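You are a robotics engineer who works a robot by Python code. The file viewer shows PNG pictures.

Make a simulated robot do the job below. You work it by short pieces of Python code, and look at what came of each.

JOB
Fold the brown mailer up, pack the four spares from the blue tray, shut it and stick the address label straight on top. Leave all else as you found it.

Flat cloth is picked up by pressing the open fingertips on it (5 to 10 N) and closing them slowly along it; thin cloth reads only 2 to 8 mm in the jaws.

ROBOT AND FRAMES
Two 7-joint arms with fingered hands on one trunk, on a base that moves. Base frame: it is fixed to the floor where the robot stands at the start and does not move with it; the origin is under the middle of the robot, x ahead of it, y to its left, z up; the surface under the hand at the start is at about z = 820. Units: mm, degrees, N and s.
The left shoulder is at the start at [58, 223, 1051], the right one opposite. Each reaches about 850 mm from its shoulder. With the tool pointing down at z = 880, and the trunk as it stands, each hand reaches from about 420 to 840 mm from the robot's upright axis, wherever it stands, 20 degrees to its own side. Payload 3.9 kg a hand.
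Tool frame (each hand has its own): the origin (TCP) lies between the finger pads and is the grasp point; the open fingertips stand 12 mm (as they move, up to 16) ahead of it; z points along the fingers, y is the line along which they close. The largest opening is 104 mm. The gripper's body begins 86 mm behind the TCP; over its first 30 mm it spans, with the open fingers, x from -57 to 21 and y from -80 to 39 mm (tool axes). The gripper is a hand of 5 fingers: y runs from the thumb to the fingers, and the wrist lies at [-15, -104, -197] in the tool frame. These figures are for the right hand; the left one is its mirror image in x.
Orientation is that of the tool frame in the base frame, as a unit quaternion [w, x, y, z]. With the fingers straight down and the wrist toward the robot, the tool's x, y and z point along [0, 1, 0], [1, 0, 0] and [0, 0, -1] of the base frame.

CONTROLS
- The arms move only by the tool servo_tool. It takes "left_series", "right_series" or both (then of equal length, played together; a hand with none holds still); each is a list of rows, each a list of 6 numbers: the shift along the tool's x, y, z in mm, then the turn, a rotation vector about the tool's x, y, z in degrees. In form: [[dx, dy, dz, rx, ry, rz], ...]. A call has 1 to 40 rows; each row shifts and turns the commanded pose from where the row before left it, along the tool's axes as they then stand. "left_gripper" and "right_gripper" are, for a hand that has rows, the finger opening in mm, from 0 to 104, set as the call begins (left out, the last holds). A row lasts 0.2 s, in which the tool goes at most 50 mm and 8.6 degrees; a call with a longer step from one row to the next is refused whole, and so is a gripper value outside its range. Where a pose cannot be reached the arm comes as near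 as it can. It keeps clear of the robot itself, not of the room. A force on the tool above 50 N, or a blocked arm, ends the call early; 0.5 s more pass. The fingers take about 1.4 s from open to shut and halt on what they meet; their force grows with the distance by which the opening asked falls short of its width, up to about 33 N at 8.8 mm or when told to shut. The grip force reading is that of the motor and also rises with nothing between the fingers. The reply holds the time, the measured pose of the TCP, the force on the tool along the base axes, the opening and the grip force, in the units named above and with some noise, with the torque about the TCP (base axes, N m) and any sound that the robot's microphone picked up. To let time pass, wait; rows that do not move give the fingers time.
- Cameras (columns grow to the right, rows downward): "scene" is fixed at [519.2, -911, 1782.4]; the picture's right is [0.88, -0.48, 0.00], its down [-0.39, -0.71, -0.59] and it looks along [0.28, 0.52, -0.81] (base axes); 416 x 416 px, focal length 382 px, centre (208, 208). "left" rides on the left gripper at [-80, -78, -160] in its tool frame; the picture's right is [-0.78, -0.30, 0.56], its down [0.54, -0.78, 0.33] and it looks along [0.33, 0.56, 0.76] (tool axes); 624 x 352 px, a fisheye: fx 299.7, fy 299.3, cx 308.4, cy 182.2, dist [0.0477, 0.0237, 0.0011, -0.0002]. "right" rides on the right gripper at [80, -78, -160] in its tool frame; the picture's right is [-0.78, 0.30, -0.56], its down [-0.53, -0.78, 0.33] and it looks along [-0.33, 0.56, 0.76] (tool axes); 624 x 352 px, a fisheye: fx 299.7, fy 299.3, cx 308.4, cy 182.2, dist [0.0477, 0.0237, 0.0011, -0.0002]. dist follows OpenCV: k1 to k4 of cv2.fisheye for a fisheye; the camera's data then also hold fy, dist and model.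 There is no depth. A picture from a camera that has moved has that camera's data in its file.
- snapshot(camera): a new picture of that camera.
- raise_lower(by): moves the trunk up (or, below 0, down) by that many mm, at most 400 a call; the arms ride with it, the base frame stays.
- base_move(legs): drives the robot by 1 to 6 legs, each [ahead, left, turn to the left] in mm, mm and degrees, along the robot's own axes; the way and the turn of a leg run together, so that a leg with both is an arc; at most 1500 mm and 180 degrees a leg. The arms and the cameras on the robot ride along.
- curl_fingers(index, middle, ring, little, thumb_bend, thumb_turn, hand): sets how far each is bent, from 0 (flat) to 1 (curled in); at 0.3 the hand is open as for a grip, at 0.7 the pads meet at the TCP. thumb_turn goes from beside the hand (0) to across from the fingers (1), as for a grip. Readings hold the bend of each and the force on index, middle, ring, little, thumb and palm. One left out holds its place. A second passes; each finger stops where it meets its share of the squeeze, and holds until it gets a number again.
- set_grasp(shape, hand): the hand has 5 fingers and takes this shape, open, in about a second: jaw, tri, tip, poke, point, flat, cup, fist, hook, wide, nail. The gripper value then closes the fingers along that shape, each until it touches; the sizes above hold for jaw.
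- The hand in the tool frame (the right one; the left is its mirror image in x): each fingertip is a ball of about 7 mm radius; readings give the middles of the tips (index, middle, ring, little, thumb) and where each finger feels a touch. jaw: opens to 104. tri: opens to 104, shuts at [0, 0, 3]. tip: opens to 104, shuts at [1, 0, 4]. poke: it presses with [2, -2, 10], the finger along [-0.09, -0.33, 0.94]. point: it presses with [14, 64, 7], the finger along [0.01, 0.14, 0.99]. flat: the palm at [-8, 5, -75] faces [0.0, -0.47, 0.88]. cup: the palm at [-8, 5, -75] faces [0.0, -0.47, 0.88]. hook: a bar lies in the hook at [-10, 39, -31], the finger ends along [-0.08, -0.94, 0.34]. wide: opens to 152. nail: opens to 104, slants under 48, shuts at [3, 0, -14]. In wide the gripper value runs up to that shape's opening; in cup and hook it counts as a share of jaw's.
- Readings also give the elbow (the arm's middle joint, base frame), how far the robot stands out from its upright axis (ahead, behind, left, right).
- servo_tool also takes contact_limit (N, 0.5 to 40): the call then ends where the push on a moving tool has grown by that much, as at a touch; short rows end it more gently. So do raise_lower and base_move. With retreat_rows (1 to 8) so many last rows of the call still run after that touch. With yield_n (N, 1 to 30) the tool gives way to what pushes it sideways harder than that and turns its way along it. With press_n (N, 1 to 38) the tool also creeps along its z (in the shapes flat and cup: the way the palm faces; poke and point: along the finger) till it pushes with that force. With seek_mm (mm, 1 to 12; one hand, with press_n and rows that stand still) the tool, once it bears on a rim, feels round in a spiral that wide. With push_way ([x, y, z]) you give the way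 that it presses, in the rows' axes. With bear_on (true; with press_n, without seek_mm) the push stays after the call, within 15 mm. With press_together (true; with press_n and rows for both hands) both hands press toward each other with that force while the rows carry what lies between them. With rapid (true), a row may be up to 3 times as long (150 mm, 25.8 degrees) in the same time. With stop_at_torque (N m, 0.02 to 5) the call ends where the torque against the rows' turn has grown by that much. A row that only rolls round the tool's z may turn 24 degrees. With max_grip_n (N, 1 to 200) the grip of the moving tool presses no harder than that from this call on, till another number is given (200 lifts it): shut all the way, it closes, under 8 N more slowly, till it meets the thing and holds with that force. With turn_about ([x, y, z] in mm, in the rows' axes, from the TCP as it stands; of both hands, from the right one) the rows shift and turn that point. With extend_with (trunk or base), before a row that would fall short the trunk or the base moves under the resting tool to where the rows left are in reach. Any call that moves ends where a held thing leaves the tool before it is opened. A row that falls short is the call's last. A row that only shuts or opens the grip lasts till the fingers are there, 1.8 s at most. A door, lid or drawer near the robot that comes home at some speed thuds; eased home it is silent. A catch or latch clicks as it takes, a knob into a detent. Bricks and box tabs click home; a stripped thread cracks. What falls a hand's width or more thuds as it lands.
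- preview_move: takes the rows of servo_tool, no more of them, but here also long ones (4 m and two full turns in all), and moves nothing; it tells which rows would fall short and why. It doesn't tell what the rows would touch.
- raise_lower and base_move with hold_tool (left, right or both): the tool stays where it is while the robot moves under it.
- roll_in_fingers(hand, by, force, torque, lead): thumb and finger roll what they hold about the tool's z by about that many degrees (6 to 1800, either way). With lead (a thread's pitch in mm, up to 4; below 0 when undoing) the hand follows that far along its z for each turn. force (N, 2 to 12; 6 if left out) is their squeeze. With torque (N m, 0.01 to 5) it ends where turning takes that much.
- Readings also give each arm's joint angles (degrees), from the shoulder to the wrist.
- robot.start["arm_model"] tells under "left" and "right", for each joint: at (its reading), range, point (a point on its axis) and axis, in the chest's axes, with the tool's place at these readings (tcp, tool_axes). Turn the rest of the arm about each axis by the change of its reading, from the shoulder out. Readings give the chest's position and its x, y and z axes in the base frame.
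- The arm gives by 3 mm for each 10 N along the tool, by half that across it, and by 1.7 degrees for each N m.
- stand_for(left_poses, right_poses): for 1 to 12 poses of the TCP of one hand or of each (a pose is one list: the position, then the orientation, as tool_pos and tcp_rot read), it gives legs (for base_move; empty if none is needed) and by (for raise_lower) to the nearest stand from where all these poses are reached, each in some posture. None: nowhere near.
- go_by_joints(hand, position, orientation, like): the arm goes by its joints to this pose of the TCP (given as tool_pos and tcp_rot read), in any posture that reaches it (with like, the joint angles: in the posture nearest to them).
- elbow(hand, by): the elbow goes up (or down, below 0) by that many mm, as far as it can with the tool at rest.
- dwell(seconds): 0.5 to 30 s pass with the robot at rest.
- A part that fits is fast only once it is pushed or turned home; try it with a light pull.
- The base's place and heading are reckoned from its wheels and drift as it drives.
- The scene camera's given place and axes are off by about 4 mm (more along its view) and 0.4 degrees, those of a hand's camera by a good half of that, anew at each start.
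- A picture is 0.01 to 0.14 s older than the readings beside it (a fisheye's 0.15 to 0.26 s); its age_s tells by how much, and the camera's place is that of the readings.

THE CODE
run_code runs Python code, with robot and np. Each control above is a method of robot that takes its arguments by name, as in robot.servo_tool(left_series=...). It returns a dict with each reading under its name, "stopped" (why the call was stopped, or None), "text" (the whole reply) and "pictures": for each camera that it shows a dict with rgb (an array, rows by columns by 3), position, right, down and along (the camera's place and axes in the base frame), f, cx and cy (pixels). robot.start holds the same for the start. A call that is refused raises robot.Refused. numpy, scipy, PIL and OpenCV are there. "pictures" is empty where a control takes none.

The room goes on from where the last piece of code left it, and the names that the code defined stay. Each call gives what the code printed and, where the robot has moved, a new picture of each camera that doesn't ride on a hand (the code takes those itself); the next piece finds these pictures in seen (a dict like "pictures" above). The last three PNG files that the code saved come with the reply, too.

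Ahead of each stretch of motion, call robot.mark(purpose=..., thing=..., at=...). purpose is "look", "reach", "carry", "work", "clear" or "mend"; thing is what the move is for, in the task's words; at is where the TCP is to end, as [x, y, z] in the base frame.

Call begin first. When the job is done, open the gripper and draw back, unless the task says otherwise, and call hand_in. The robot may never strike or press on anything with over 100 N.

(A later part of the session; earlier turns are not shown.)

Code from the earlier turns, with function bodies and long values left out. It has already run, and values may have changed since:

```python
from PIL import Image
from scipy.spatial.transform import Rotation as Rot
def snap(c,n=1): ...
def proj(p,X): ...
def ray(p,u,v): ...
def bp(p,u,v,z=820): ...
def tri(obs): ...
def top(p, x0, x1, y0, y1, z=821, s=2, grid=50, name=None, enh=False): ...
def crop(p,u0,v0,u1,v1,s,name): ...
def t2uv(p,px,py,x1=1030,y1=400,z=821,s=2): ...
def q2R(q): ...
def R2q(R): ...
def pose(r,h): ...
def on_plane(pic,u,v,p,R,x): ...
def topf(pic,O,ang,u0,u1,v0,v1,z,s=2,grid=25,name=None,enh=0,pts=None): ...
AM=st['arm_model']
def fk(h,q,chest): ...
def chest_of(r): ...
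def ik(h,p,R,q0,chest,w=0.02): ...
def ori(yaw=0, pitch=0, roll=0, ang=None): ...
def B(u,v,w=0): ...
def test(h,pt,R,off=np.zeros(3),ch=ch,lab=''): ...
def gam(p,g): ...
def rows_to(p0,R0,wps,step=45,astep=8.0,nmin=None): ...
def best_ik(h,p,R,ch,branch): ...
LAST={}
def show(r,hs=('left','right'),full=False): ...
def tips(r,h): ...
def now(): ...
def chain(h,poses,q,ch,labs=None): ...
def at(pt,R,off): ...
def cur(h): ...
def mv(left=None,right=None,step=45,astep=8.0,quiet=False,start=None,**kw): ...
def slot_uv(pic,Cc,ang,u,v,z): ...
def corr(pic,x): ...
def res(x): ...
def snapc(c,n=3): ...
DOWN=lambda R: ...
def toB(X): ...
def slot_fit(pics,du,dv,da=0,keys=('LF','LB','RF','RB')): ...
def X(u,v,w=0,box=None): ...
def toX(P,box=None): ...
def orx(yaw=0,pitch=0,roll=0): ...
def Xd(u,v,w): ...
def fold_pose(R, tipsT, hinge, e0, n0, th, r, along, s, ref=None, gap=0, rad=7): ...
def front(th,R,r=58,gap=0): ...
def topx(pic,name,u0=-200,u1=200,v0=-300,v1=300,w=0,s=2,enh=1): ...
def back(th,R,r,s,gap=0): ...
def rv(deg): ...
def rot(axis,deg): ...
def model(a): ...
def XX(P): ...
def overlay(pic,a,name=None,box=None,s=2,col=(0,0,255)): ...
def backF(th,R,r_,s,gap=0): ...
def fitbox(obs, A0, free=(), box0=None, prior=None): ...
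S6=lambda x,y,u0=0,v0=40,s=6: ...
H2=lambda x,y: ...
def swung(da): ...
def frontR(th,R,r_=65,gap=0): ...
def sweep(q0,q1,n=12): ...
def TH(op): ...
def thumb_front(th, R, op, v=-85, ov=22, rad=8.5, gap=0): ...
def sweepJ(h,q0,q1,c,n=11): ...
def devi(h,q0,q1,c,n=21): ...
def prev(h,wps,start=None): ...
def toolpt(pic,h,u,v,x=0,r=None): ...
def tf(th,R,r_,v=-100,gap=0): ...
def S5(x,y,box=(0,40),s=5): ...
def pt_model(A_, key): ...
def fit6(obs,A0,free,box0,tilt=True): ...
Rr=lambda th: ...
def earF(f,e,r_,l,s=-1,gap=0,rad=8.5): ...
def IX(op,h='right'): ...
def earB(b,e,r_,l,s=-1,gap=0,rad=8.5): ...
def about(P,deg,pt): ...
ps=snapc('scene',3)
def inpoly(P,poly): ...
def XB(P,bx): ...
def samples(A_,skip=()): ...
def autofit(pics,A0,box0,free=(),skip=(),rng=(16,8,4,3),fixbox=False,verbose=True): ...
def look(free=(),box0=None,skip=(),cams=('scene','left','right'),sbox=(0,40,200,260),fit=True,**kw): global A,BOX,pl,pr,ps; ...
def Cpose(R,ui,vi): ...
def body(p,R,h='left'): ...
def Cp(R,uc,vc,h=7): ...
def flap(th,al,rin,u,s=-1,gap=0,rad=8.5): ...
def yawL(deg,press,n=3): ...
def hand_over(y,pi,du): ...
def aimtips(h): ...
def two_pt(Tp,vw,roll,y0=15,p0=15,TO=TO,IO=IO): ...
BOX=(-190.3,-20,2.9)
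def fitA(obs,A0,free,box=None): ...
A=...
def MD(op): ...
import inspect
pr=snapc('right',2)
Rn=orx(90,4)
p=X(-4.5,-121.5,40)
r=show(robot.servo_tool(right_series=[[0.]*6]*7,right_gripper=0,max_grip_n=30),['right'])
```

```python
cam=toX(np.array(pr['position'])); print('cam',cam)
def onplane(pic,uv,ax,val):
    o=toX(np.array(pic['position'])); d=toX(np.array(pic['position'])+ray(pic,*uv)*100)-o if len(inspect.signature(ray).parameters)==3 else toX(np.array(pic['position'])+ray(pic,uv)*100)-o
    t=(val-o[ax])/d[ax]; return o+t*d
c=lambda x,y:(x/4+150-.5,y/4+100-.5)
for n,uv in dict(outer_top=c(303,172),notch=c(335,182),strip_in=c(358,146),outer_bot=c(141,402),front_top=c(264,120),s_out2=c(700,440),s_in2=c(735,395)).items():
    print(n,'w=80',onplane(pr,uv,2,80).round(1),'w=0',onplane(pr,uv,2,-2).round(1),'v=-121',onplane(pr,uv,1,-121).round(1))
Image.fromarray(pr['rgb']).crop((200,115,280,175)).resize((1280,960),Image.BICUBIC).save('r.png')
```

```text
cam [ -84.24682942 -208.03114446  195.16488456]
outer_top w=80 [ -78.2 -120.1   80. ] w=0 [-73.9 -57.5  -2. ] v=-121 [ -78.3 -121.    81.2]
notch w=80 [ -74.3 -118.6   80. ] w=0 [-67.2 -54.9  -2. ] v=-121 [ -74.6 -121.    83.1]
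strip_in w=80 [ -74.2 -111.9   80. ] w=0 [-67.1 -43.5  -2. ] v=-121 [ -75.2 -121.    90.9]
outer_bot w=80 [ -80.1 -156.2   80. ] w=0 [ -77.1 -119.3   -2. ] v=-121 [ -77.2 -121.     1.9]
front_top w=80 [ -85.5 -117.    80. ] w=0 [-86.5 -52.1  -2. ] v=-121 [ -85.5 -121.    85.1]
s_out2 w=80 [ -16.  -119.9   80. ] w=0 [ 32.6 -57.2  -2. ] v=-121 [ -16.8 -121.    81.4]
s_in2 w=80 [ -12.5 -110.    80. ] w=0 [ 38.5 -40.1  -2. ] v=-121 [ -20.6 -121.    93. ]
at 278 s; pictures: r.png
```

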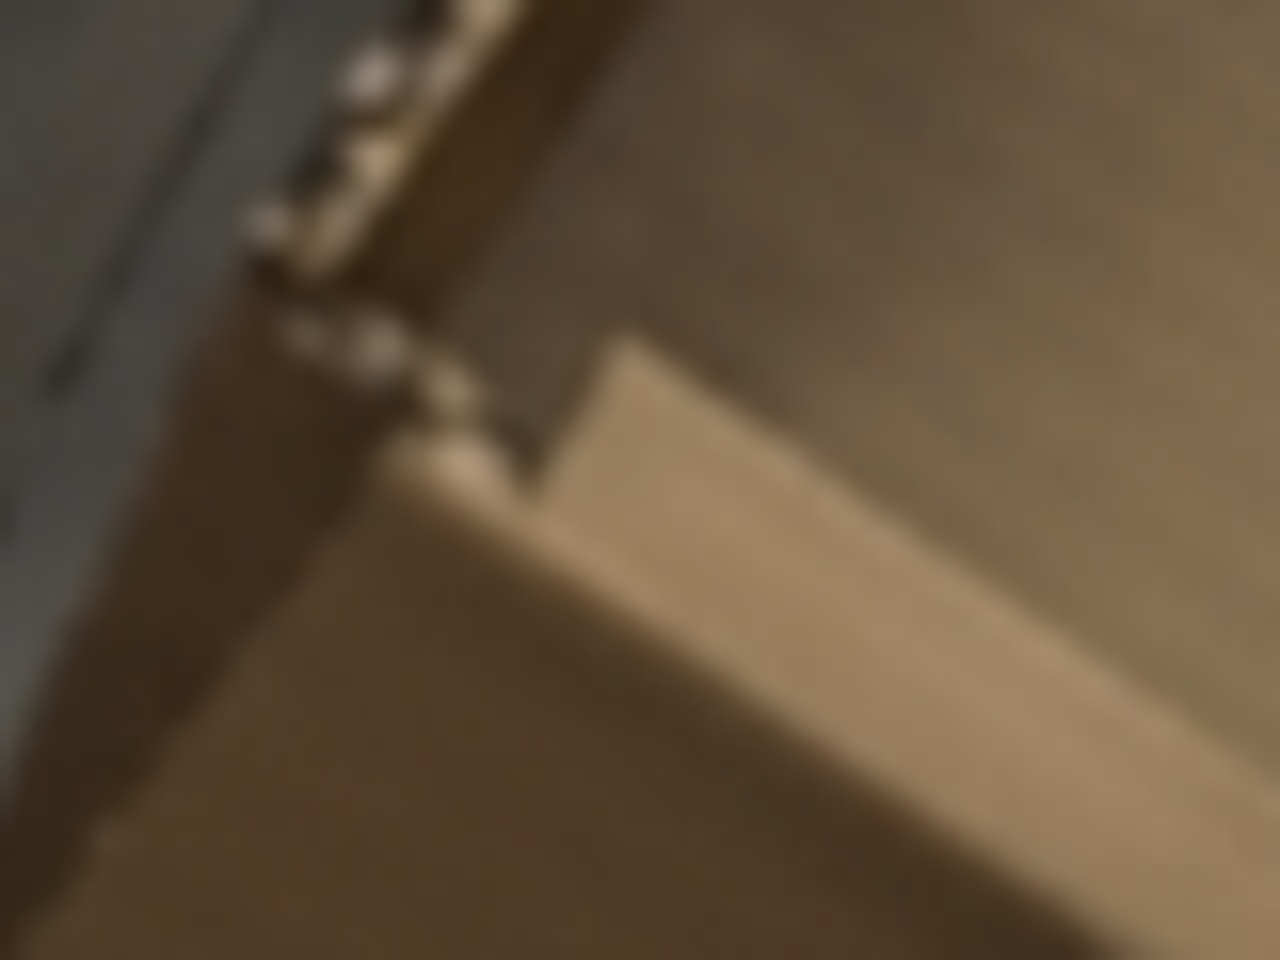

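```python
p0,R0=cur('right'); tc=np.array([1.1,-3.8,2.1]); pc=p0+R0@tc
Rn=orx(90,14)
r=mv(right=[(pc-Rn@tc,Rn,6),(pc-Rn@tc,Rn,3)],right_gripper=0,max_grip_n=200)
print(r['right_fingertips'],r['right_finger_force'],r['right_bend'])
print('R',toX(tips(LAST['r'],'right')).round().tolist(), toX(cur('right')[0]))
def touches(h,r=None):
    r=r or LAST['r']; p,R=pose(r,h)
    return [None if t is None else toX(p+R@np.array(t)).round(1).tolist() for t in r.get(h+'_touch',[])]
print(touches('right'))
```

```text
t 280.0 stopped: None
  right pos [566.6 -87.1 864.7] B [-189.4 -141.9   42.2] F [0.3, -8.5, 0.8] T [-0.12, 0.01, 0.12] w 16.5 ff [11.1, 4.4, 3.1, 0.2, 27.7, 0.1] q [78, 39, -58, 82, 115, -79, -61] elb [351.0, -388.9, 964.0]
  extra {'left_mean force': [-2.55, 4.71, 20.78], 'left_still pressing with': 20, 'left_touch': [[-5.2, 32.9, -29.1], None, None, None, [1.9, -61.8, 8.9]], 'right_mean force': [-0.04, -9.07, -0.14], 'right_touch': [[6.1, 11.3, 2.1], [-11.4, 13.4, -0.6], [-27.3, 13.2, -2.4], None, [1.0, 2.6, 1.2]], "right joints allow a turn about the tool's z of": [220.0, -120.0], 'stops so far': 1}
   err right [-0.2 -3.1 -0.2] 0.5
[[5.3, 15.8, 2.9], [-11.0, 18.1, 1.5], [-26.9, 17.7, -0.8], [-42.6, 38.5, -11.1], [0.8, -1.9, 0.3]] 33.0 [0.64, 0.63, 0.62, 0.46, 0.75, 1.0]
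R [[-10.0, -106.0, 43.0], [6.0, -104.0, 45.0], [22.0, -105.0, 47.0], [38.0, -87.0, 62.0], [-6.0, -124.0, 41.0]] [  -5.24378528 -121.78146606   42.2       ]
[[-11.3, -110.3, 42.9], [6.3, -109.0, 46.0], [22.2, -109.8, 47.6], None, [-6.2, -119.0, 41.7]]
at 280 s; pictures: scene
```

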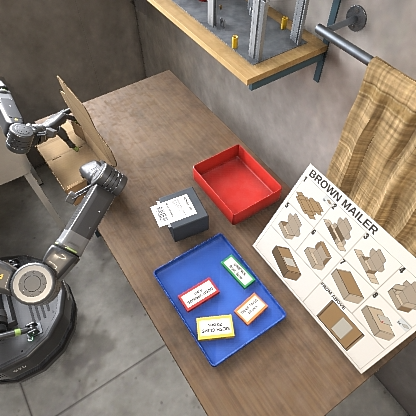

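```python
print([k for k in r.keys()])
print([l for l in r['text'].split('\n') if 'sound' in l or 'click' in l or 'hear' in l])
A['iR']=180
pr=snapc('right',2); overlay(pr,A,'r.png',None,2)
Image.fromarray(pr['rgb']).crop((150,100,450,320)).resize((1200,880),Image.LANCZOS).save('r0.png')
```

```text
['stopped', 'text', 'time_s', 'left_tool_pos', 'left_tcp_rot', 'left_wrist_force', 'left_mean force', 'left_still pressing with', 'left_torque', 'left_gripper_width', 'left_finger_force', 'left_shape', 'left_bend', 'left_finger forces', 'left_fingertips', 'left_touch', 'left_joint angles', 'left_elbow', 'right_tool_pos', 'right_tcp_rot', 'right_wrist_force', 'right_mean force', 'right_torque', 'right_gripper_width', 'right_finger_force', 'right_shape', 'right_bend', 'right_finger forces', 'right_fingertips', 'right_touch', 'right_joint angles', 'right_elbow', "right joints allow a turn about the tool's z of", 'trunk travel left (down, up)', 'robot x, y, heading', 'stands out', 'chest position', 'chest axes', 'stops so far', 'pictures']
[]
at 280 s; pictures: r.png, r0.png
```

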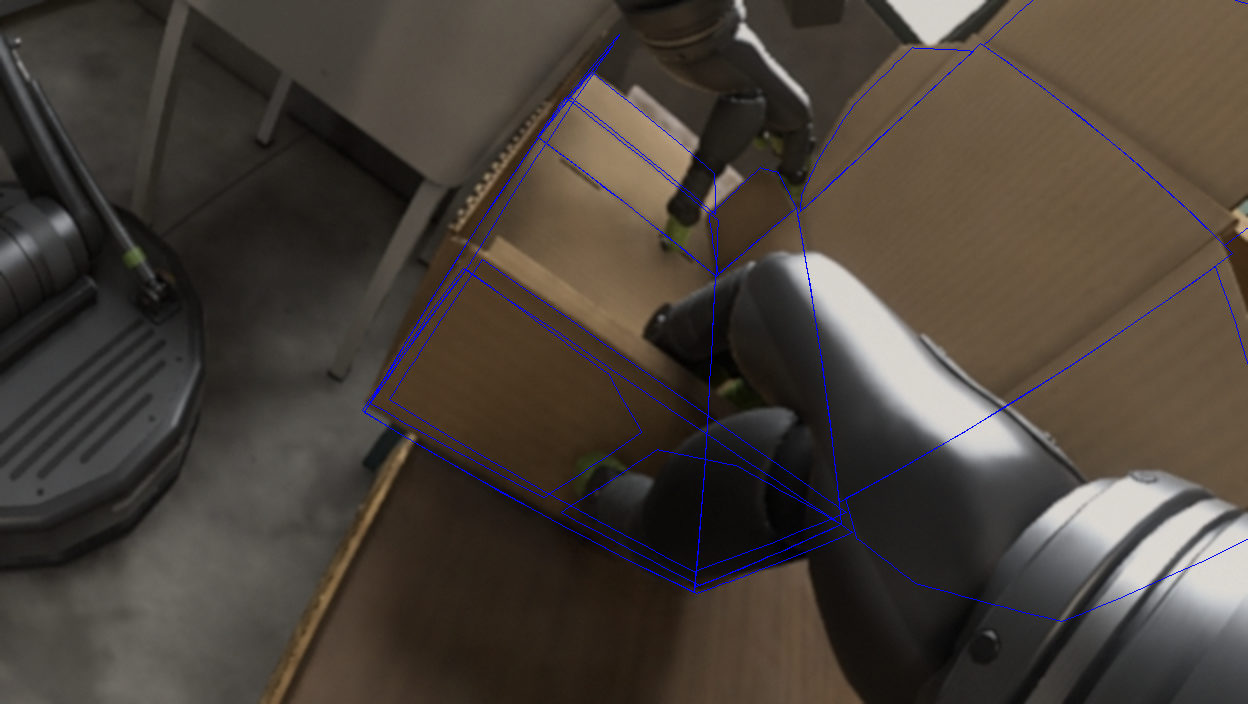

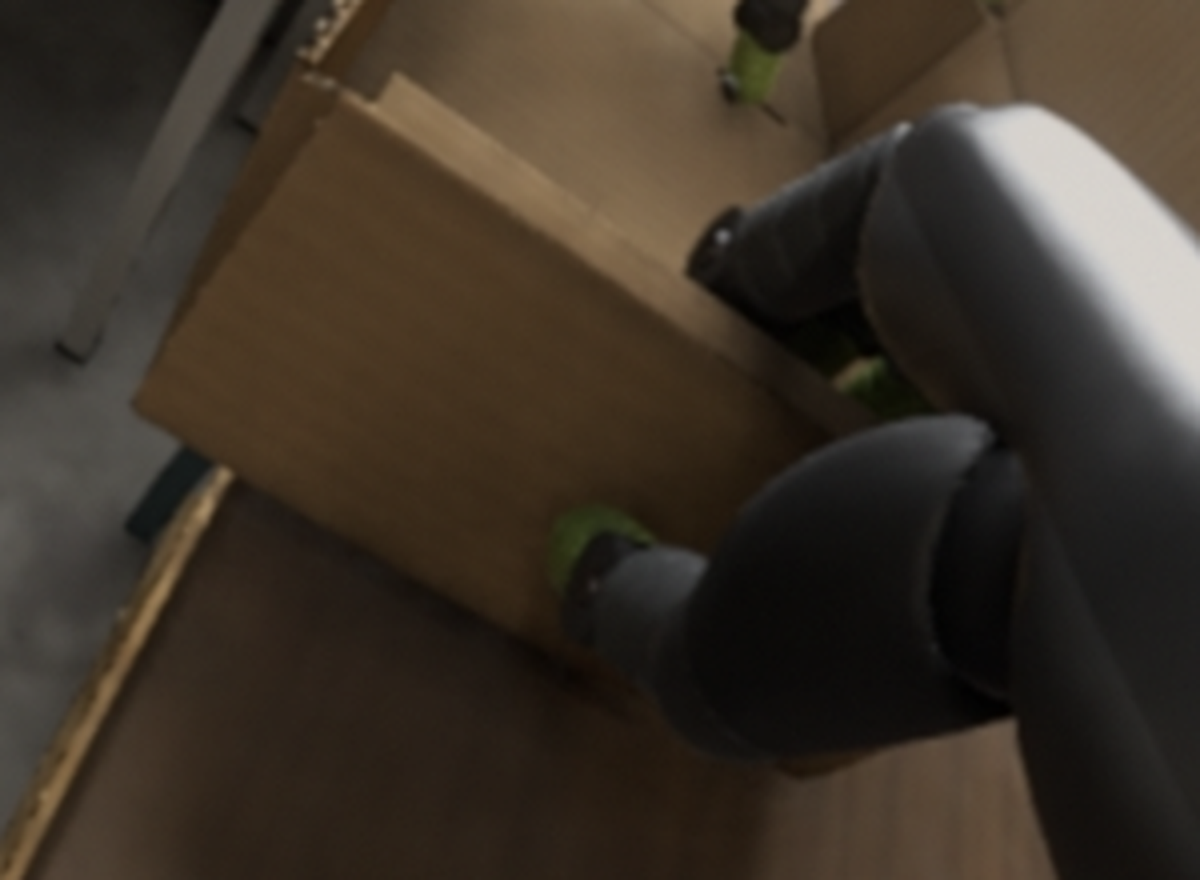

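```python
p0,R0=cur('right'); tc=np.array([1.0,2.6,1.2]); pc=p0+R0@tc+Xd(0,-4,-1)
Rn=orx(90,3)
r=mv(right=[(pc-Rn@tc,Rn,6),(pc-Rn@tc,Rn,2)])
print(r['right_fingertips'],r['right_finger_force'],r['right_bend'])
print('R',toX(tips(LAST['r'],'right')).round().tolist(), toX(cur('right')[0]))
print(touches('right'))
pr=snapc('right',2); overlay(pr,A,'r.png',None,2)
Image.fromarray(pr['rgb']).crop((150,100,450,320)).resize((1200,880),Image.LANCZOS).save('r0.png')
```

```text
t 281.7 stopped: None
  right pos [565.6 -87.9 865.4] B [-190.4 -142.6   42.9] F [1.1, -1.8, 0.6] T [-0.01, 0.01, 0.1] w 14.8 ff [11.9, 6.2, 3.3, 0.0, 23.4, 0.1] q [84, 38, -64, 84, 109, -81, -55] elb [362.8, -379.7, 986.9]
  extra {'left_mean force': [-2.33, 3.09, 20.07], 'left_still pressing with': 20, 'left_touch': [[-5.1, 34.2, -30.2], None, None, None, [1.6, -62.4, 8.1]], 'right_mean force': [0.45, -2.73, 0.09], 'right_touch': [[5.5, 12.0, 2.6], [-11.0, 12.6, 0.8], [-27.7, 11.9, -1.7], None, [1.0, 3.1, 0.8]], "right joints allow a turn about the tool's z of": [230.0, -120.0], 'stops so far': 1}
   err right [-1.6  3.   1.2] 0.5
[[5.3, 15.8, 2.9], [-10.7, 17.4, 1.1], [-26.7, 17.1, -1.2], [-42.6, 38.5, -11.1], [1.1, -2.2, 0.8]] 33.8 [0.64, 0.64, 0.63, 0.46, 0.74, 1.0]
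R [[-12.0, -107.0, 41.0], [4.0, -105.0, 43.0], [20.0, -105.0, 45.0], [36.0, -84.0, 56.0], [-7.0, -125.0, 42.0]] [  -6.34509843 -122.43500211   42.9       ]
[[-11.9, -110.3, 41.0], [4.6, -109.7, 42.8], [21.3, -110.5, 45.3], None, [-7.4, -119.3, 42.3]]
at 282 s; pictures: scene, r.png, r0.png
```

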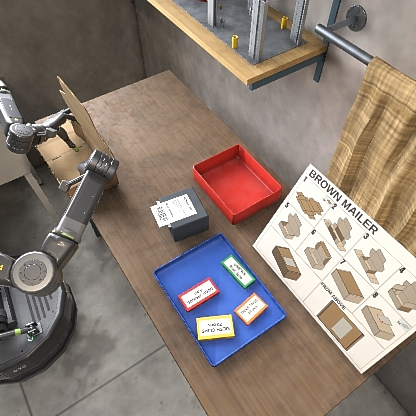

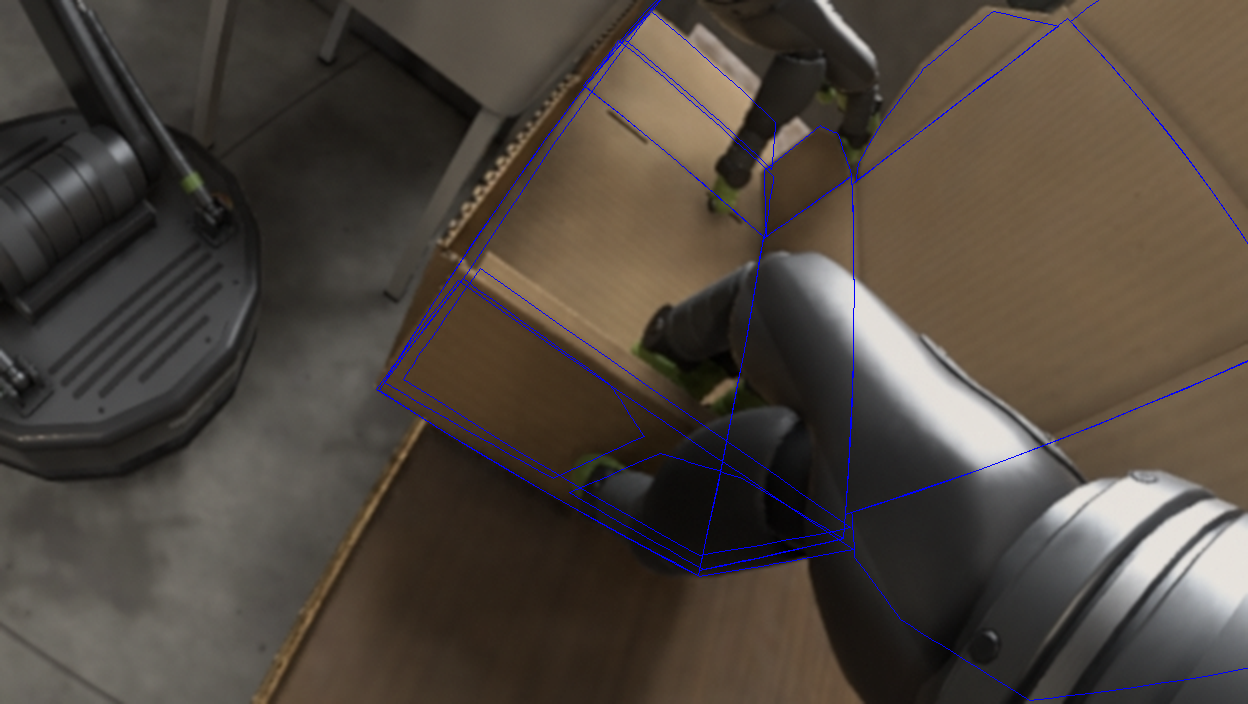

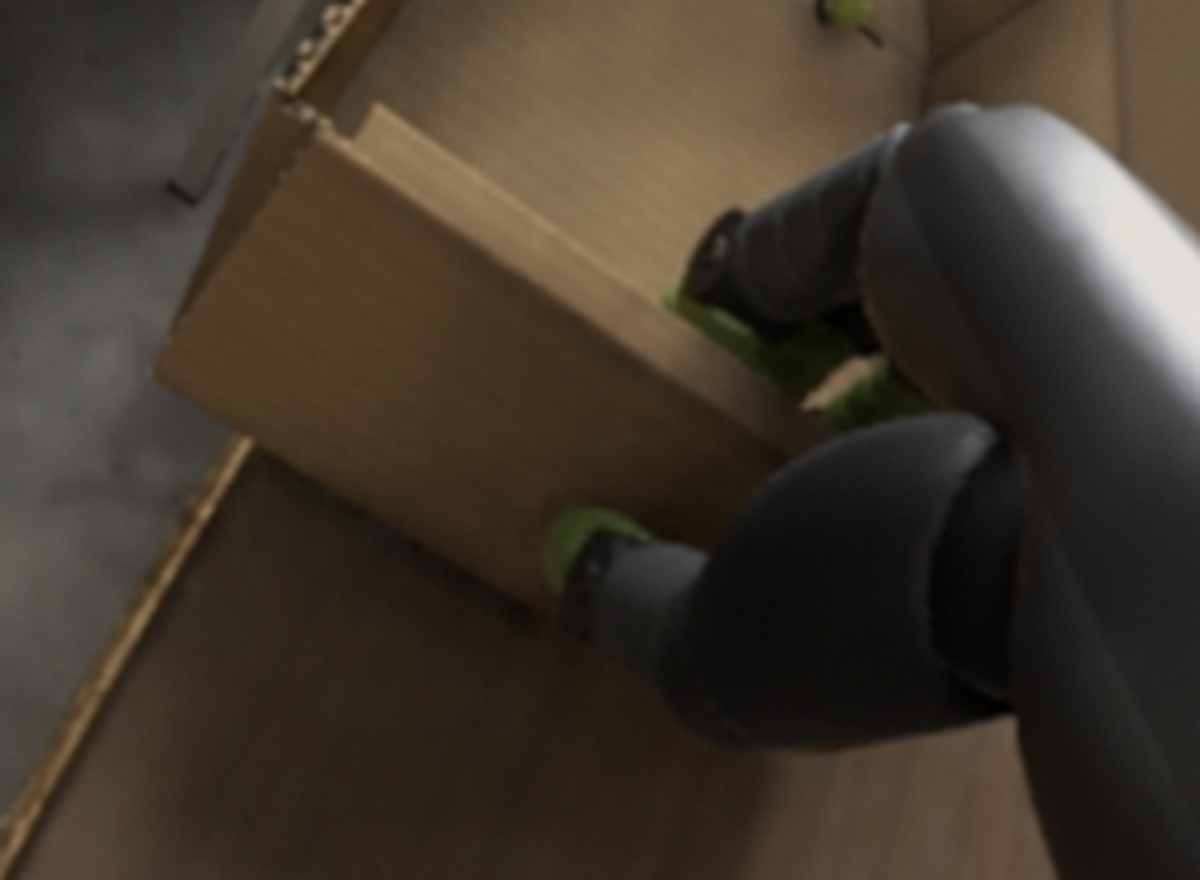

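```python
p0,R0=cur('right')
r=mv(right=[(p0+Xd(0,5,0),R0,5)],right_gripper=34)
print(r['right_fingertips'],r['right_finger_force'],r['right_bend'])
print('R',toX(tips(LAST['r'],'right')).round().tolist(), toX(cur('right')[0]))
print(touches('right'))
pr=snapc('right',2); overlay(pr,A,'r.png',None,2)
Image.fromarray(pr['rgb']).crop((150,100,450,320)).resize((1200,880),Image.LANCZOS).save('r0.png')
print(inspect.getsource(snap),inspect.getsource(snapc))
```

```text
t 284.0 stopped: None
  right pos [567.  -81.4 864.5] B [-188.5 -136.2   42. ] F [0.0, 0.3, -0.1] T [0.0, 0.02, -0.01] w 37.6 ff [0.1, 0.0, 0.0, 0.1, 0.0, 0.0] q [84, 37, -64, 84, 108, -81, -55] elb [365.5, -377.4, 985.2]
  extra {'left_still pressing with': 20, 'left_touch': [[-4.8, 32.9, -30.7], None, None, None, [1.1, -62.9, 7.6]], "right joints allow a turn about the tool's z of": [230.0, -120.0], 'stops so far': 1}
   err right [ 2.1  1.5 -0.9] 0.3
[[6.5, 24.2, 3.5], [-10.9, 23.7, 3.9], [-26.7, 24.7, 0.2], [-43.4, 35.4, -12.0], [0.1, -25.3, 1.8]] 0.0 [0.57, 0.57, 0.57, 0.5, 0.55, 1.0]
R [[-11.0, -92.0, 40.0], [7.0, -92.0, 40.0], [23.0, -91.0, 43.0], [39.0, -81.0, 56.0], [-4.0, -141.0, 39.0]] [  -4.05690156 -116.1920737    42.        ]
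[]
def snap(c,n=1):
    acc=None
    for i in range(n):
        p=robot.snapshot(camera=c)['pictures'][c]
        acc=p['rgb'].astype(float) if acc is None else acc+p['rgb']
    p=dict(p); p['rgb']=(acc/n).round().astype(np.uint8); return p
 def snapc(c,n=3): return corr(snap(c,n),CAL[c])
at 284 s; pictures: scene, r.png, r0.png
```

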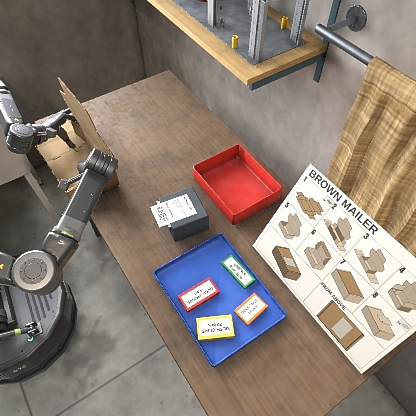

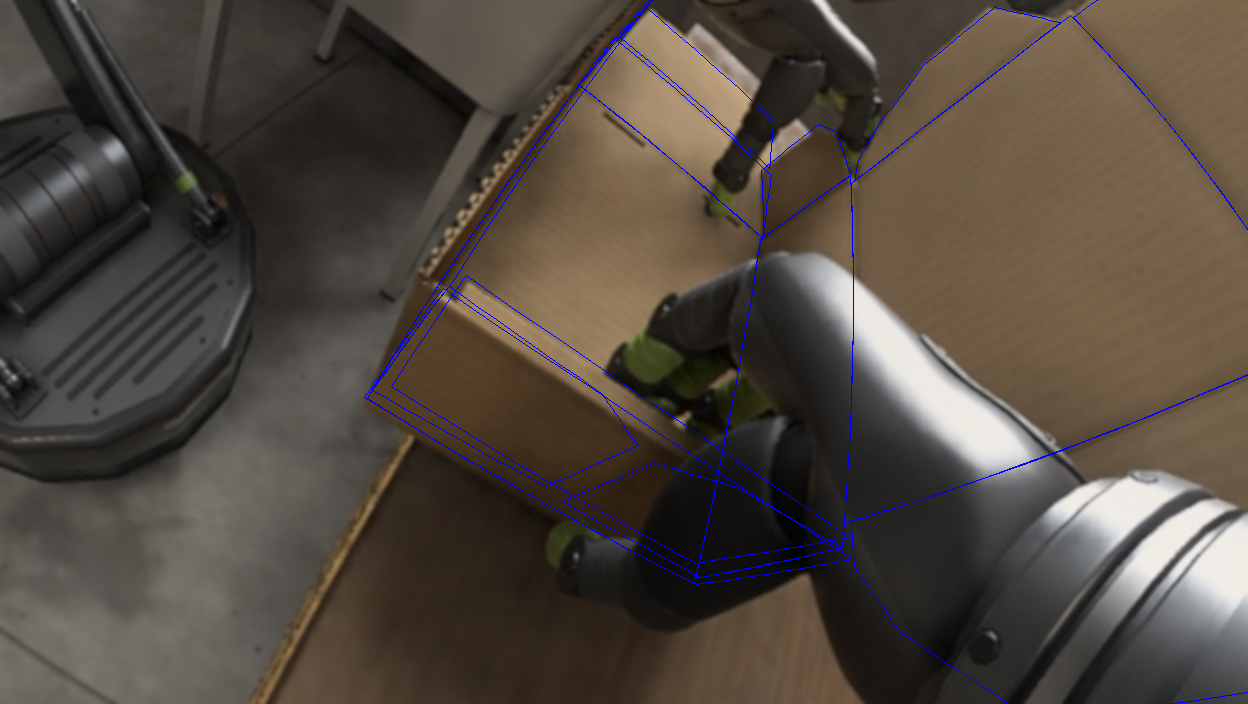

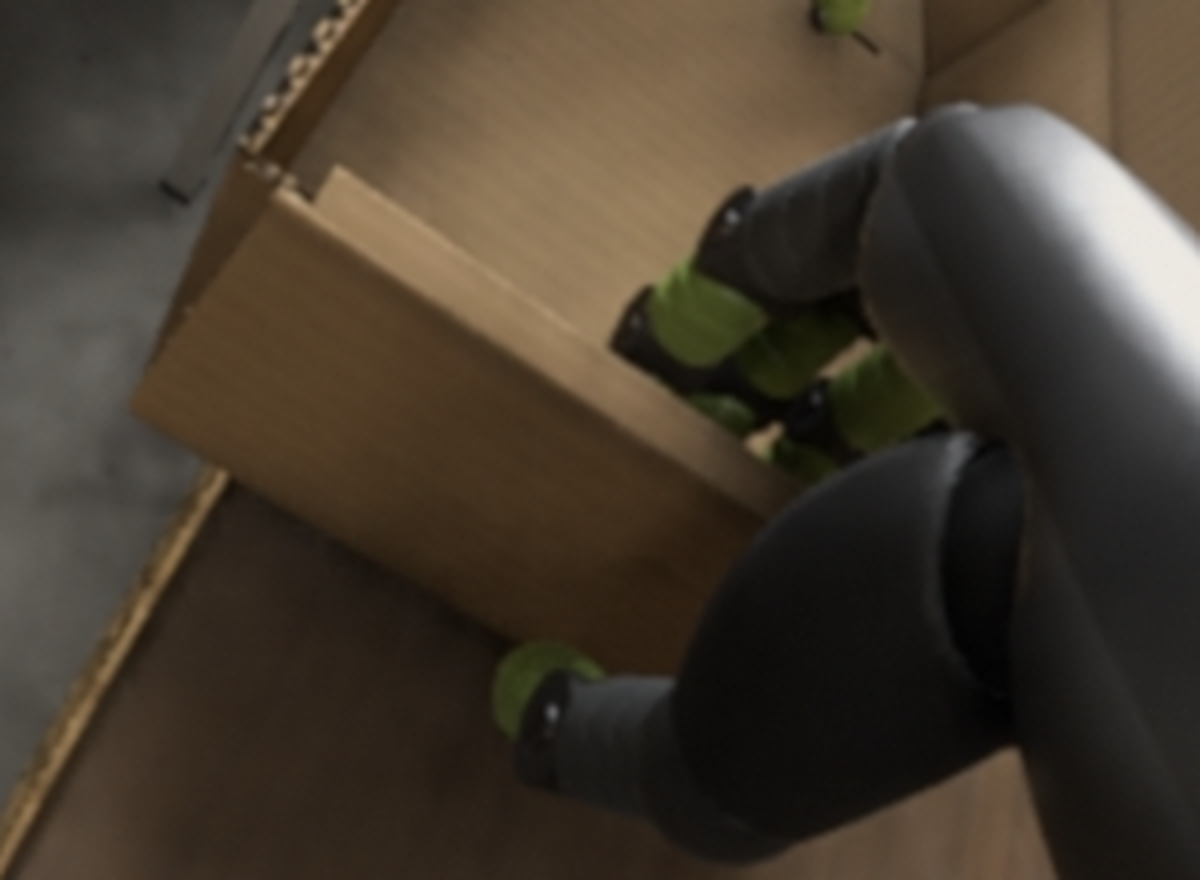

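```python
SOUNDS=[]
def snap(c,n=1):
    acc=None
    for i in range(n):
        rr=robot.snapshot(camera=c)
        for l in rr['text'].split('\n'):
            if any(k in l.lower() for k in ('sound','click','thud','heard','crack')): SOUNDS.append(l); print('SOUND',l)
        p=rr['pictures'][c]
        acc=p['rgb'].astype(float) if acc is None else acc+p['rgb']
    p=dict(p); p['rgb']=(acc/n).round().astype(np.uint8); return p
BOXnow=BOX
BOX=(-190.3,-120,2.9)
W_=[at(X(*earB(85,0,35,57,1,8)),orx(-10,20),IX(38,'left')),
    at(X(*earB(85,90,35,57,1)),orx(-30,20),IX(38,'left')),
    at(X(*earB(85,135,35,57,1)),orx(-45,20),IX(38,'left')),
    at(X(*earF(85,0,35,56,1,8)),orx(-18,30),TH(50)),
    at(X(*earF(85,135,35,56,1)),orx(-54,30),TH(50)),
    at(X(-68,215,-20),orx(-60,48),TH(50)),
    at(X(*flap(85,0,20,-40,1)),orx(-60,48),TH(50)),
    (X(-5,105,60),orx(-90,25)),(X(-5,116,40),orx(-90,3))]
for i in range(len(W_)):
    print('---',i); 
    p,R=cur('left'); rows=rows_to(p,R,W_[:i+1],step=400,astep=60)
    t=robot.preview_move(left_series=rows)['text']; print(t[:700])
BOX=BOXnow
```

```text
--- 0
every row is in reach
left fingertips at the last pose, as now bent (base frame): [[642.0, 120.0, 845.0], [689.0, 135.0, 871.0], [690.0, 155.0, 885.0], [669.0, 175.0, 894.0], [558.0, 125.0, 817.0]]
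--- 1
every row is in reach
left fingertips at the last pose, as now bent (base frame): [[576.0, 60.0, 849.0], [625.0, 58.0, 875.0], [633.0, 76.0, 889.0], [620.0, 102.0, 898.0], [499.0, 93.0, 822.0]]
--- 2
every row is in reach
left fingertips at the last pose, as now bent (base frame): [[592.0, 17.0, 848.0], [639.0, 3.0, 873.0], [651.0, 18.0, 887.0], [646.0, 47.0, 896.0], [526.0, 70.0, 821.0]]
--- 3
left hand would fall short: row 4 (row 4: joint 4 at its end (1 is at the shoulder); short by 3.0 mm and 1.0 degrees; another posture of the arm reaches the last pose; with extend_with the robot looks for a place from which the rows are in reach)
left fingertips at the last pose, as now bent (base frame): [[501.0, 76.0, 872.0], [544.0, 85.0, 905.0], [546.0, 105.0, 918.0], [527.0, 128.0, 924.0], [425.0, 92.0, 829.0]]
--- 4
left hand would fall short: row 4 (row 4: joint 4 at its end (1 is at the shoulder); short by 3.0 mm and 1.0 degrees; another posture of the arm reaches the last pose; with extend_with the robot looks for a place from which the rows are in reach)
left fingertips at the last pose, as now bent (base frame): [[555.0, -34.0, 875.0], [596.0, -52.0, 908.0], [609.0, -37.0, 921.0], [607.0, -7.0, 927.0], [502.0, 25.0, 834.0]]
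--- 5
left hand would fall short: row 4 (row 4: joint 4 at its end (1 is at the shoulder); short by 3.0 mm and 1.0 degrees; another posture of the arm reaches the last pose; with extend_with the robot looks for a place from which the rows are in reach)
left fingertips at the last pose, as now bent (base frame): [[491.0, 99.0, 836.0], [522.0, 86.0, 880.0], [534.0, 102.0, 892.0], [536.0, 133.0, 891.0], [455.0, 150.0, 773.0]]
--- 6
left hand would fall short: row 4 (row 4: joint 4 at its end (1 is at the shoulder); short by 3.0 mm and 1.0 degrees; another posture of the arm reaches the last pose; with extend_with the robot looks for a place from which the rows are in reach)
left fingertips at the last pose, as now bent (base frame): [[529.0, 23.0, 959.0], [560.0, 10.0, 1003.0], [572.0, 26.0, 1016.0], [573.0, 57.0, 1014.0], [493.0, 74.0, 896.0]]
--- 7
left hand would fall short: row 4 (row 4: joint 4 at its end (1 is at the shoulder); short by 3.0 mm and 1.0 degrees; another posture of the arm reaches the last pose; with extend_with the robot looks for a place from which the rows are in reach)
left fingertips at the last pose, as now bent (base frame): [[544.0, 6.0, 877.0], [567.0, -35.0, 906.0], [586.0, -32.0, 919.0], [603.0, -8.0, 927.0], [535.0, 88.0, 844.0]]
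--- 8
left hand would fall short: row 4 (row 4: joint 4 at its end (1 is at the shoulder); short by 3.0 mm and 1.0 degrees; another posture of the arm reaches the last pose; with extend_with the robot looks for a place from which the rows are in reach)
left fingertips at the last pose, as now bent (base frame): [[543.0, 17.0, 845.0], [567.0, -32.0, 855.0], [587.0, -34.0, 867.0], [604.0, -14.0, 883.0], [532.0, 105.0, 845.0]]
at 284 s; pictures: scene
```

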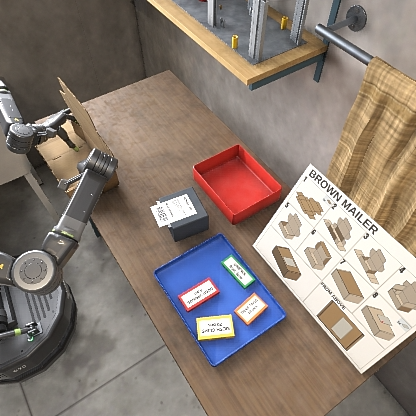

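```python
print(AM['left']['range'],AM['right']['range'])
ch=chest_of(LAST['r']); qL=np.array(LAST['r']['left_joint angles']); qR=np.array(LAST['r']['right_joint angles'])
def dense(p,R,wps,step=60,astep=15):
    out=[]
    for wp in wps:
        p1,R1=wp[0],wp[1]; rv=Rot.from_matrix(R.T@R1).as_rotvec(); n=int(max(1,np.ceil(np.linalg.norm(p1-p)/step),np.ceil(np.degrees(np.linalg.norm(rv))/astep)))
        for i in range(1,n+1): out.append((p+(p1-p)*i/n,R@Rot.from_rotvec(rv*i/n).as_matrix(),i==n))
        p,R=p1,R1
    return out
def chain2(h,p,R,wps,q,ch):
    k=0
    for pp,RR,last in dense(p,R,wps):
        q,e,er=ik(h,pp,RR,q,ch)
        if last or e>1 or er>1:
            pts=fk(h,q,ch)[2]; print(k,pp.round(),q.round().astype(int),round(e,1),round(er,1),'elb',pts[3].round(),'wr',pts[5].round())
        if last: k+=1
    return q
for d in ([0,0,0],[-50,-100,0]):
    print('drive',d); c2=(ch[0]+np.array(d),ch[1]); p,R=cur('left')
    chain2('left',p+np.array(d),R,W_,qL,c2)
```

```text
[[-66.0, 170.0], [-23.0, 147.0], [-147.0, 147.0], [2.0, 144.0], [-164.0, 164.0], [-115.0, 115.0], [-172.0, 172.0]] [[-66.0, 170.0], [-23.0, 147.0], [-147.0, 147.0], [2.0, 144.0], [-164.0, 164.0], [-115.0, 115.0], [-172.0, 172.0]]
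drive [0, 0, 0]
0 [610. 126. 850.] [ 102   37 -103  117   28  -73   93] 0.0 0.0 elb [ 371.  435. 1060.] wr [445. 147. 999.]
1 [548.  76. 856.] [ 104   40 -104  126   27  -63   86] 0.0 0.0 elb [ 362.  447. 1066.] wr [ 400.  152. 1006.]
2 [569.  41. 855.] [ 106   38 -107  117   33  -43   73] 0.0 0.0 elb [ 369.  437. 1076.] wr [ 445.  152. 1005.]
3 [471.  87. 873.] [  98   34 -105  144   12  -97  102] 2.7 0.5 elb [ 382.  417. 1041.] wr [290. 132. 992.]
4 [537.  -8. 878.] [ 106   36 -108  122   15  -38   85] 0.0 0.0 elb [ 374.  428. 1076.] wr [417. 139. 997.]
5 [479. 122. 828.] [ 37  65 -56 128 -37  -5  94] 0.0 0.0 elb [178. 543. 922.] wr [358. 302. 883.]
6 [518.  48. 953.] [ 89  56 -87 130   3 -22  80] 0.0 0.0 elb [ 294.  513. 1015.] wr [ 396.  228. 1007.]
7 [544.  38. 882.] [ 122   35 -128   99    5   25   88] 0.0 0.0 elb [ 359.  428. 1145.] wr [ 534.  216. 1017.]
8 [543.  49. 862.] [ 136   17 -145   96    2   28  103] 0.0 0.0 elb [ 362.  336. 1228.] wr [ 542.  164. 1054.]
drive [-50, -100, 0]
0 [610. 126. 850.] [ 104   50 -105  109   31  -56   82] 0.0 0.0 elb [ 275.  390. 1064.] wr [445. 147. 999.]
1 [548.  76. 856.] [ 107   55 -108  119   33  -43   72] 0.0 0.0 elb [ 252.  409. 1071.] wr [ 400.  152. 1006.]
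2 [569.  41. 855.] [ 112   49 -115  109   47  -24   55] 0.0 0.0 elb [ 274.  387. 1093.] wr [ 445.  152. 1005.]
3 [471.  87. 873.] [  99   60 -105  141    9  -70   92] 0.0 0.0 elb [ 227.  427. 1045.] wr [288. 135. 992.]
4 [537.  -8. 878.] [ 110   50 -114  115   22  -18   74] 0.0 0.0 elb [ 272.  390. 1086.] wr [417. 139. 997.]
5 [479. 122. 828.] [ 53  75 -69 113  23  19  45] 0.0 0.0 elb [123. 464. 983.] wr [358. 302. 883.]
6 [518.  48. 953.] [ 95  68 -93 118  20   2  64] 0.0 0.0 elb [ 190.  448. 1039.] wr [ 396.  228. 1007.]
7 [544.  38. 882.] [ 120   42 -128   85    0   43   86] 0.0 0.0 elb [ 291.  360. 1127.] wr [ 534.  216. 1017.]
8 [543.  49. 862.] [ 131   29 -143   85   -8   42  101] 0.0 0.0 elb [ 307.  298. 1191.] wr [ 542.  164. 1054.]
at 284 s; pictures: none, as the robot has not moved
```

```python
ixL=np.array(LAST['r']['left_fingertips'][0])
pL,RL=cur('left'); pR,RR=cur('right')
w1=(pL+np.array([0,0,14.])+Xd(4,2,0),RL,2)
w2=at(X(98,168,58),orx(15,22,-10),ixL)
w3=at(X(100,170,56),orx(-10,20),ixL)
robot.mark(purpose='reach',thing='mailer: right wall and left back ear',at=w3[0].round().tolist())
r=mv(left=[w1,w2,w3],right=[(pR,orx(90,2),3)],right_gripper=0,max_grip_n=15)
print(touches('right'),touches('left'))
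look(free=('b','lid','f','ebL'),skip=('iR','efR','ebR'))
```

```text
t 285.1 stopped: stopped in row 4 (left hand): the held thing left the tool; the commanded pose is now the measured one
  left pos [600.7 186.3 855.8] B [-131.2  127.4   33.3] F [0.1, 0.0, -0.5] T [0.02, 0.0, 0.03] w 75.3 ff [0.1, 0.1, 0.0, 0.0, 0.0, 0.0] q [92, 31, -95, 117, 22, -114, 134] elb [390.0, 403.4, 1008.8]
  right pos [567.2 -82.2 864. ] B [-188.3 -137.1   41.5] F [0.6, 0.0, -0.6] T [0.0, -0.01, 0.06] w 17.2 ff [0.1, 0.1, 0.5, 0.1, 0.0, 0.1] q [84, 37, -64, 84, 108, -81, -54] elb [363.7, -378.0, 988.8]
  extra {'right_touch': [None, None, [-26.9, 4.7, -0.2], None, None], "left joints allow a turn about the tool's z of": [120.0, -30.0], "right joints allow a turn about the tool's z of": [230.0, -120.0], 'heard': 'click, click', 'stops so far': 1, 'stopped in row 4 (left hand)': 'the held thing left the tool; the commanded pose is now the measured one'}
   err left [  1.8 -37.6 -15.7] 52.8
   err right [ 0.2 -0.8 -0.5] 0.5
[None, None, [22.9, -112.2, 41.9], None, None] []
box [-190.1  -22.8    3.4] {'b': 90.9, 'lid': 4.3, 'f': 86.0, 'ebL': 1.3} n [136, 25, 79] med res 0.4
L [[93.0, 163.0, 44.0], [113.0, 211.0, 64.0], [99.0, 230.0, 68.0], [69.0, 234.0, 67.0], [32.0, 106.0, 11.0]]
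R [[-11.0, -101.0, 37.0], [6.0, -103.0, 38.0], [23.0, -104.0, 42.0], [38.0, -96.0, 54.0], [-6.0, -133.0, 37.0]]
at 285 s; pictures: scene, s.png, l.png, r.png
```

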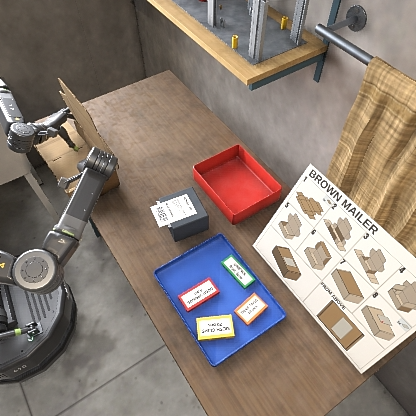

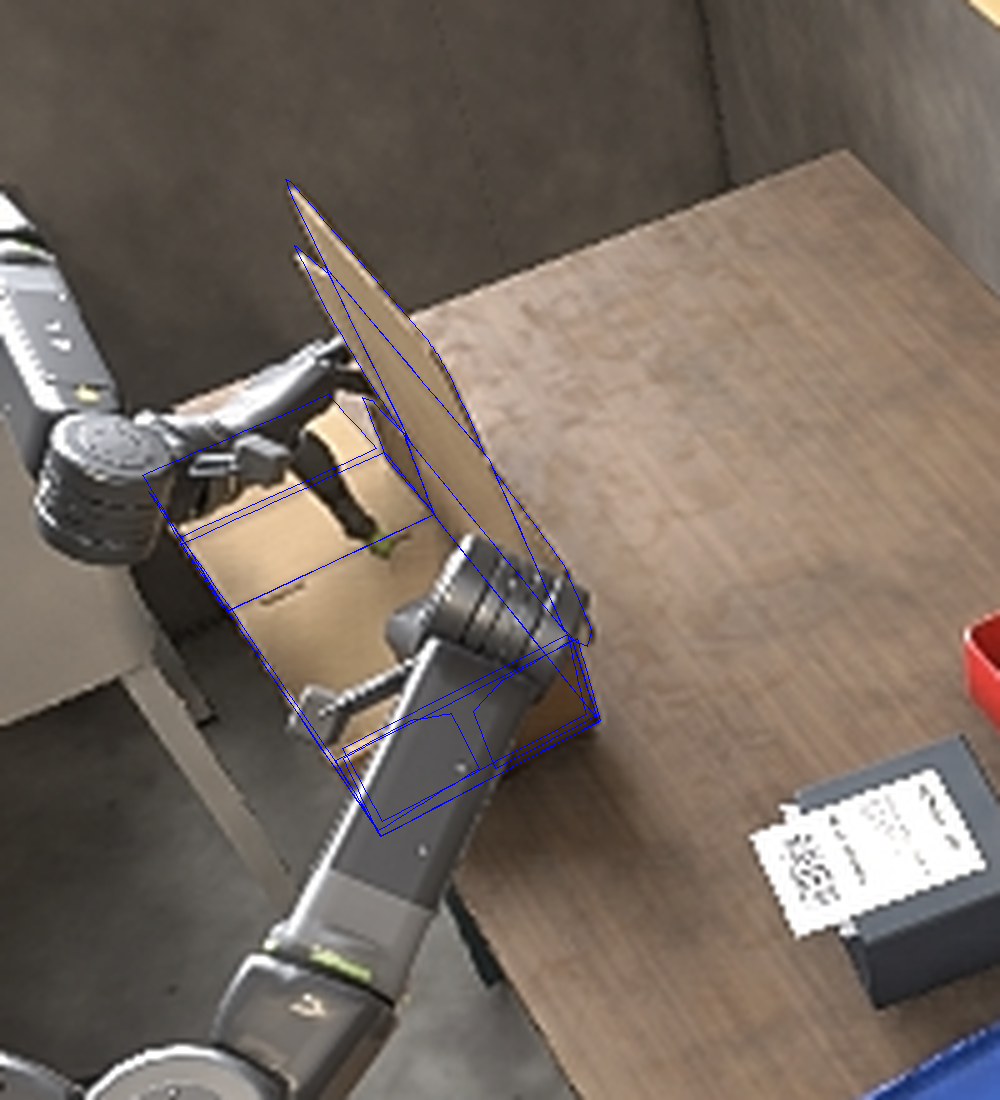

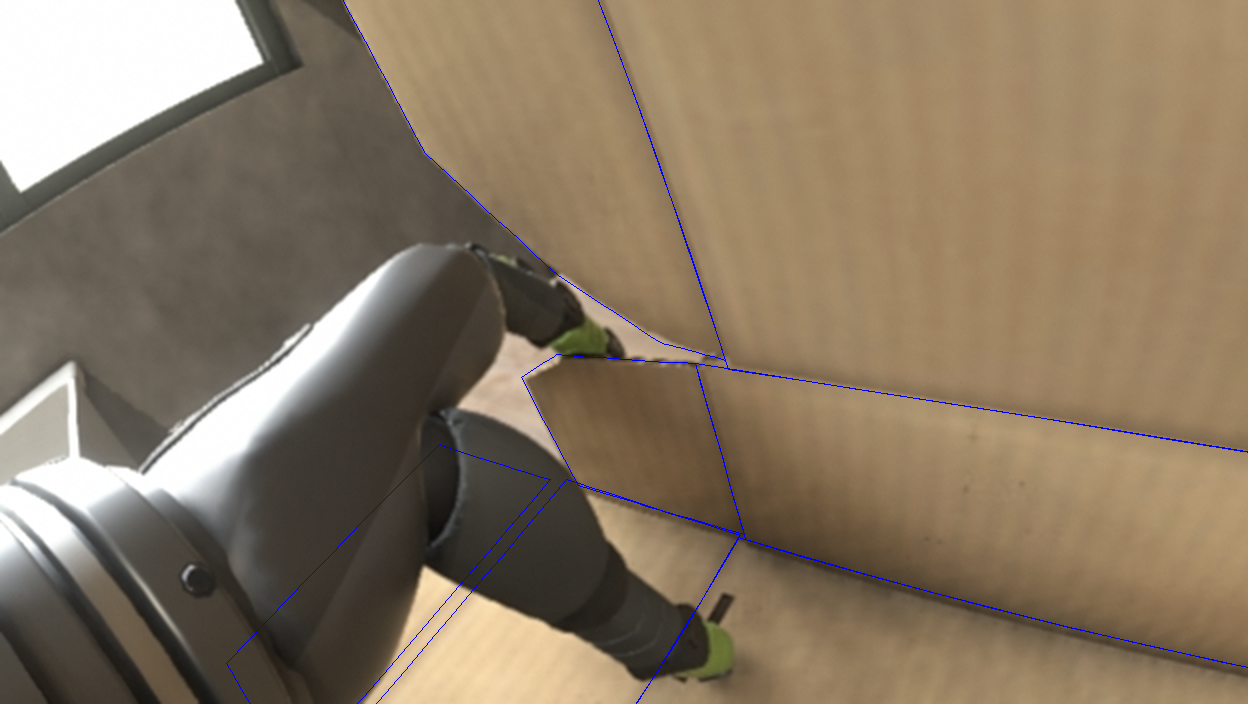

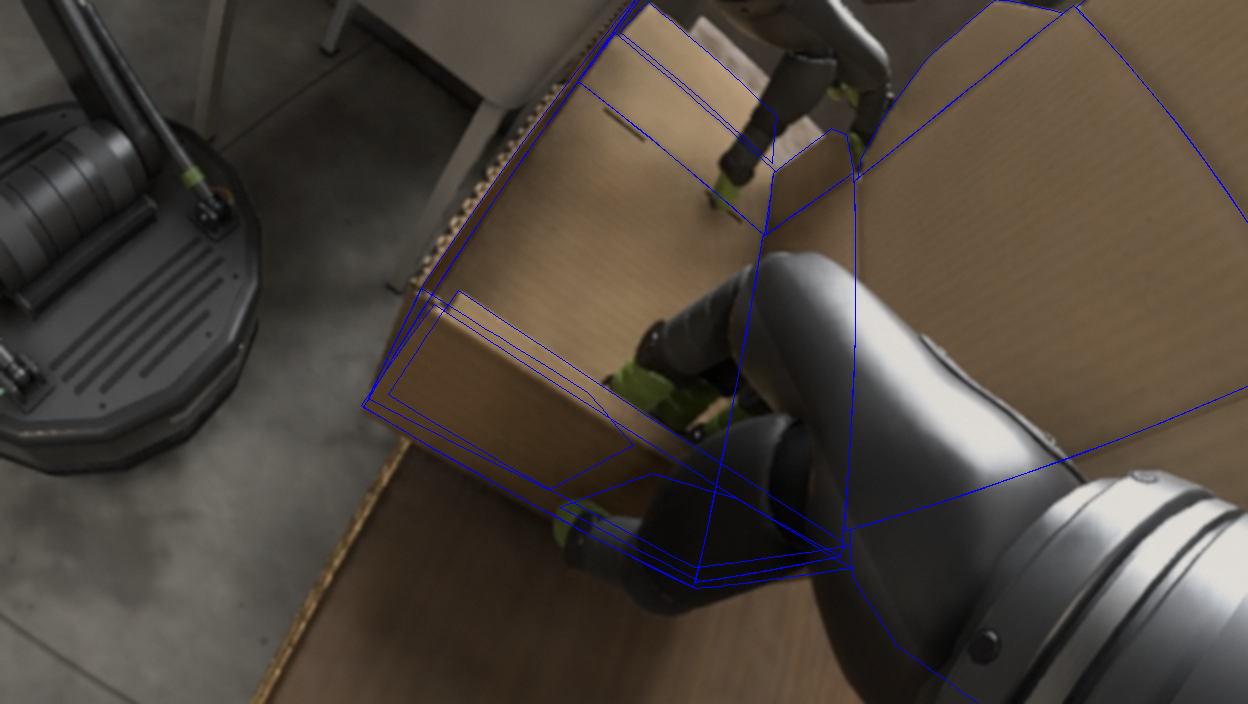

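```python
pL,RL=cur('left'); pR,RR=cur('right')
w2=at(X(97,168,52),orx(20,23,-12),ixL)
w3=at(X(97,170,49),orx(-10,20),ixL)
r=mv(left=[w2,w3],right=[(pR,orx(90,2),3)],right_gripper=0,max_grip_n=15)
print(touches('right'),touches('left'))
look(free=('b','lid','f','ebL','oR'),skip=('iR','efR','ebR'))
```

```text
t 287.6 stopped: None
  left pos [595.9 220.2 865.8] B [-133.   161.6   43.3] F [-0.2, 0.6, 0.9] T [0.02, -0.01, -0.01] w 74.9 ff [0.1, 0.1, 0.0, 0.0, 0.1, 0.0] q [103, 56, -101, 125, 30, -67, 85] elb [302.6, 511.2, 1057.5]
  right pos [566.7 -81.8 863.9] B [-188.8 -136.6   41.4] F [1.2, 0.0, 3.0] T [0.02, -0.03, 0.06] w 1.8 ff [8.6, 5.4, 0.0, 1.2, 14.7, 0.0] q [84, 37, -64, 84, 108, -81, -54] elb [367.4, -375.6, 986.4]
  extra {'right_touch': [[6.4, 2.1, 4.5], [-11.2, 1.5, 3.7], None, [-43.4, -0.5, -12.3], [-0.6, -8.0, 3.7]], "left joints allow a turn about the tool's z of": [50.0, -100.0], "right joints allow a turn about the tool's z of": [230.0, -120.0], 'stops so far': 1}
   err left [ 1.2 -0.8  1.3] 0.2
   err right [-0.5  0.4 -0.1] 0.3
[[-11.8, -111.4, 37.0], [5.8, -112.1, 37.8], None, [38.0, -114.8, 53.8], [-4.8, -121.5, 37.4]] []
box [-187.1  -25.3    1. ] {'b': 91.7, 'lid': 3.0, 'f': 86.4, 'ebL': 0.5, 'oR': 89.1} n [149, 36, 106] med res 0.42
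L [[86.0, 176.0, 50.0], [136.0, 187.0, 75.0], [139.0, 207.0, 88.0], [121.0, 230.0, 97.0], [3.0, 191.0, 22.0]]
R [[-9.0, -106.0, 38.0], [8.0, -105.0, 38.0], [24.0, -103.0, 42.0], [39.0, -104.0, 54.0], [-3.0, -125.0, 38.0]]
at 288 s; pictures: scene, s.png, l.png, r.png
```

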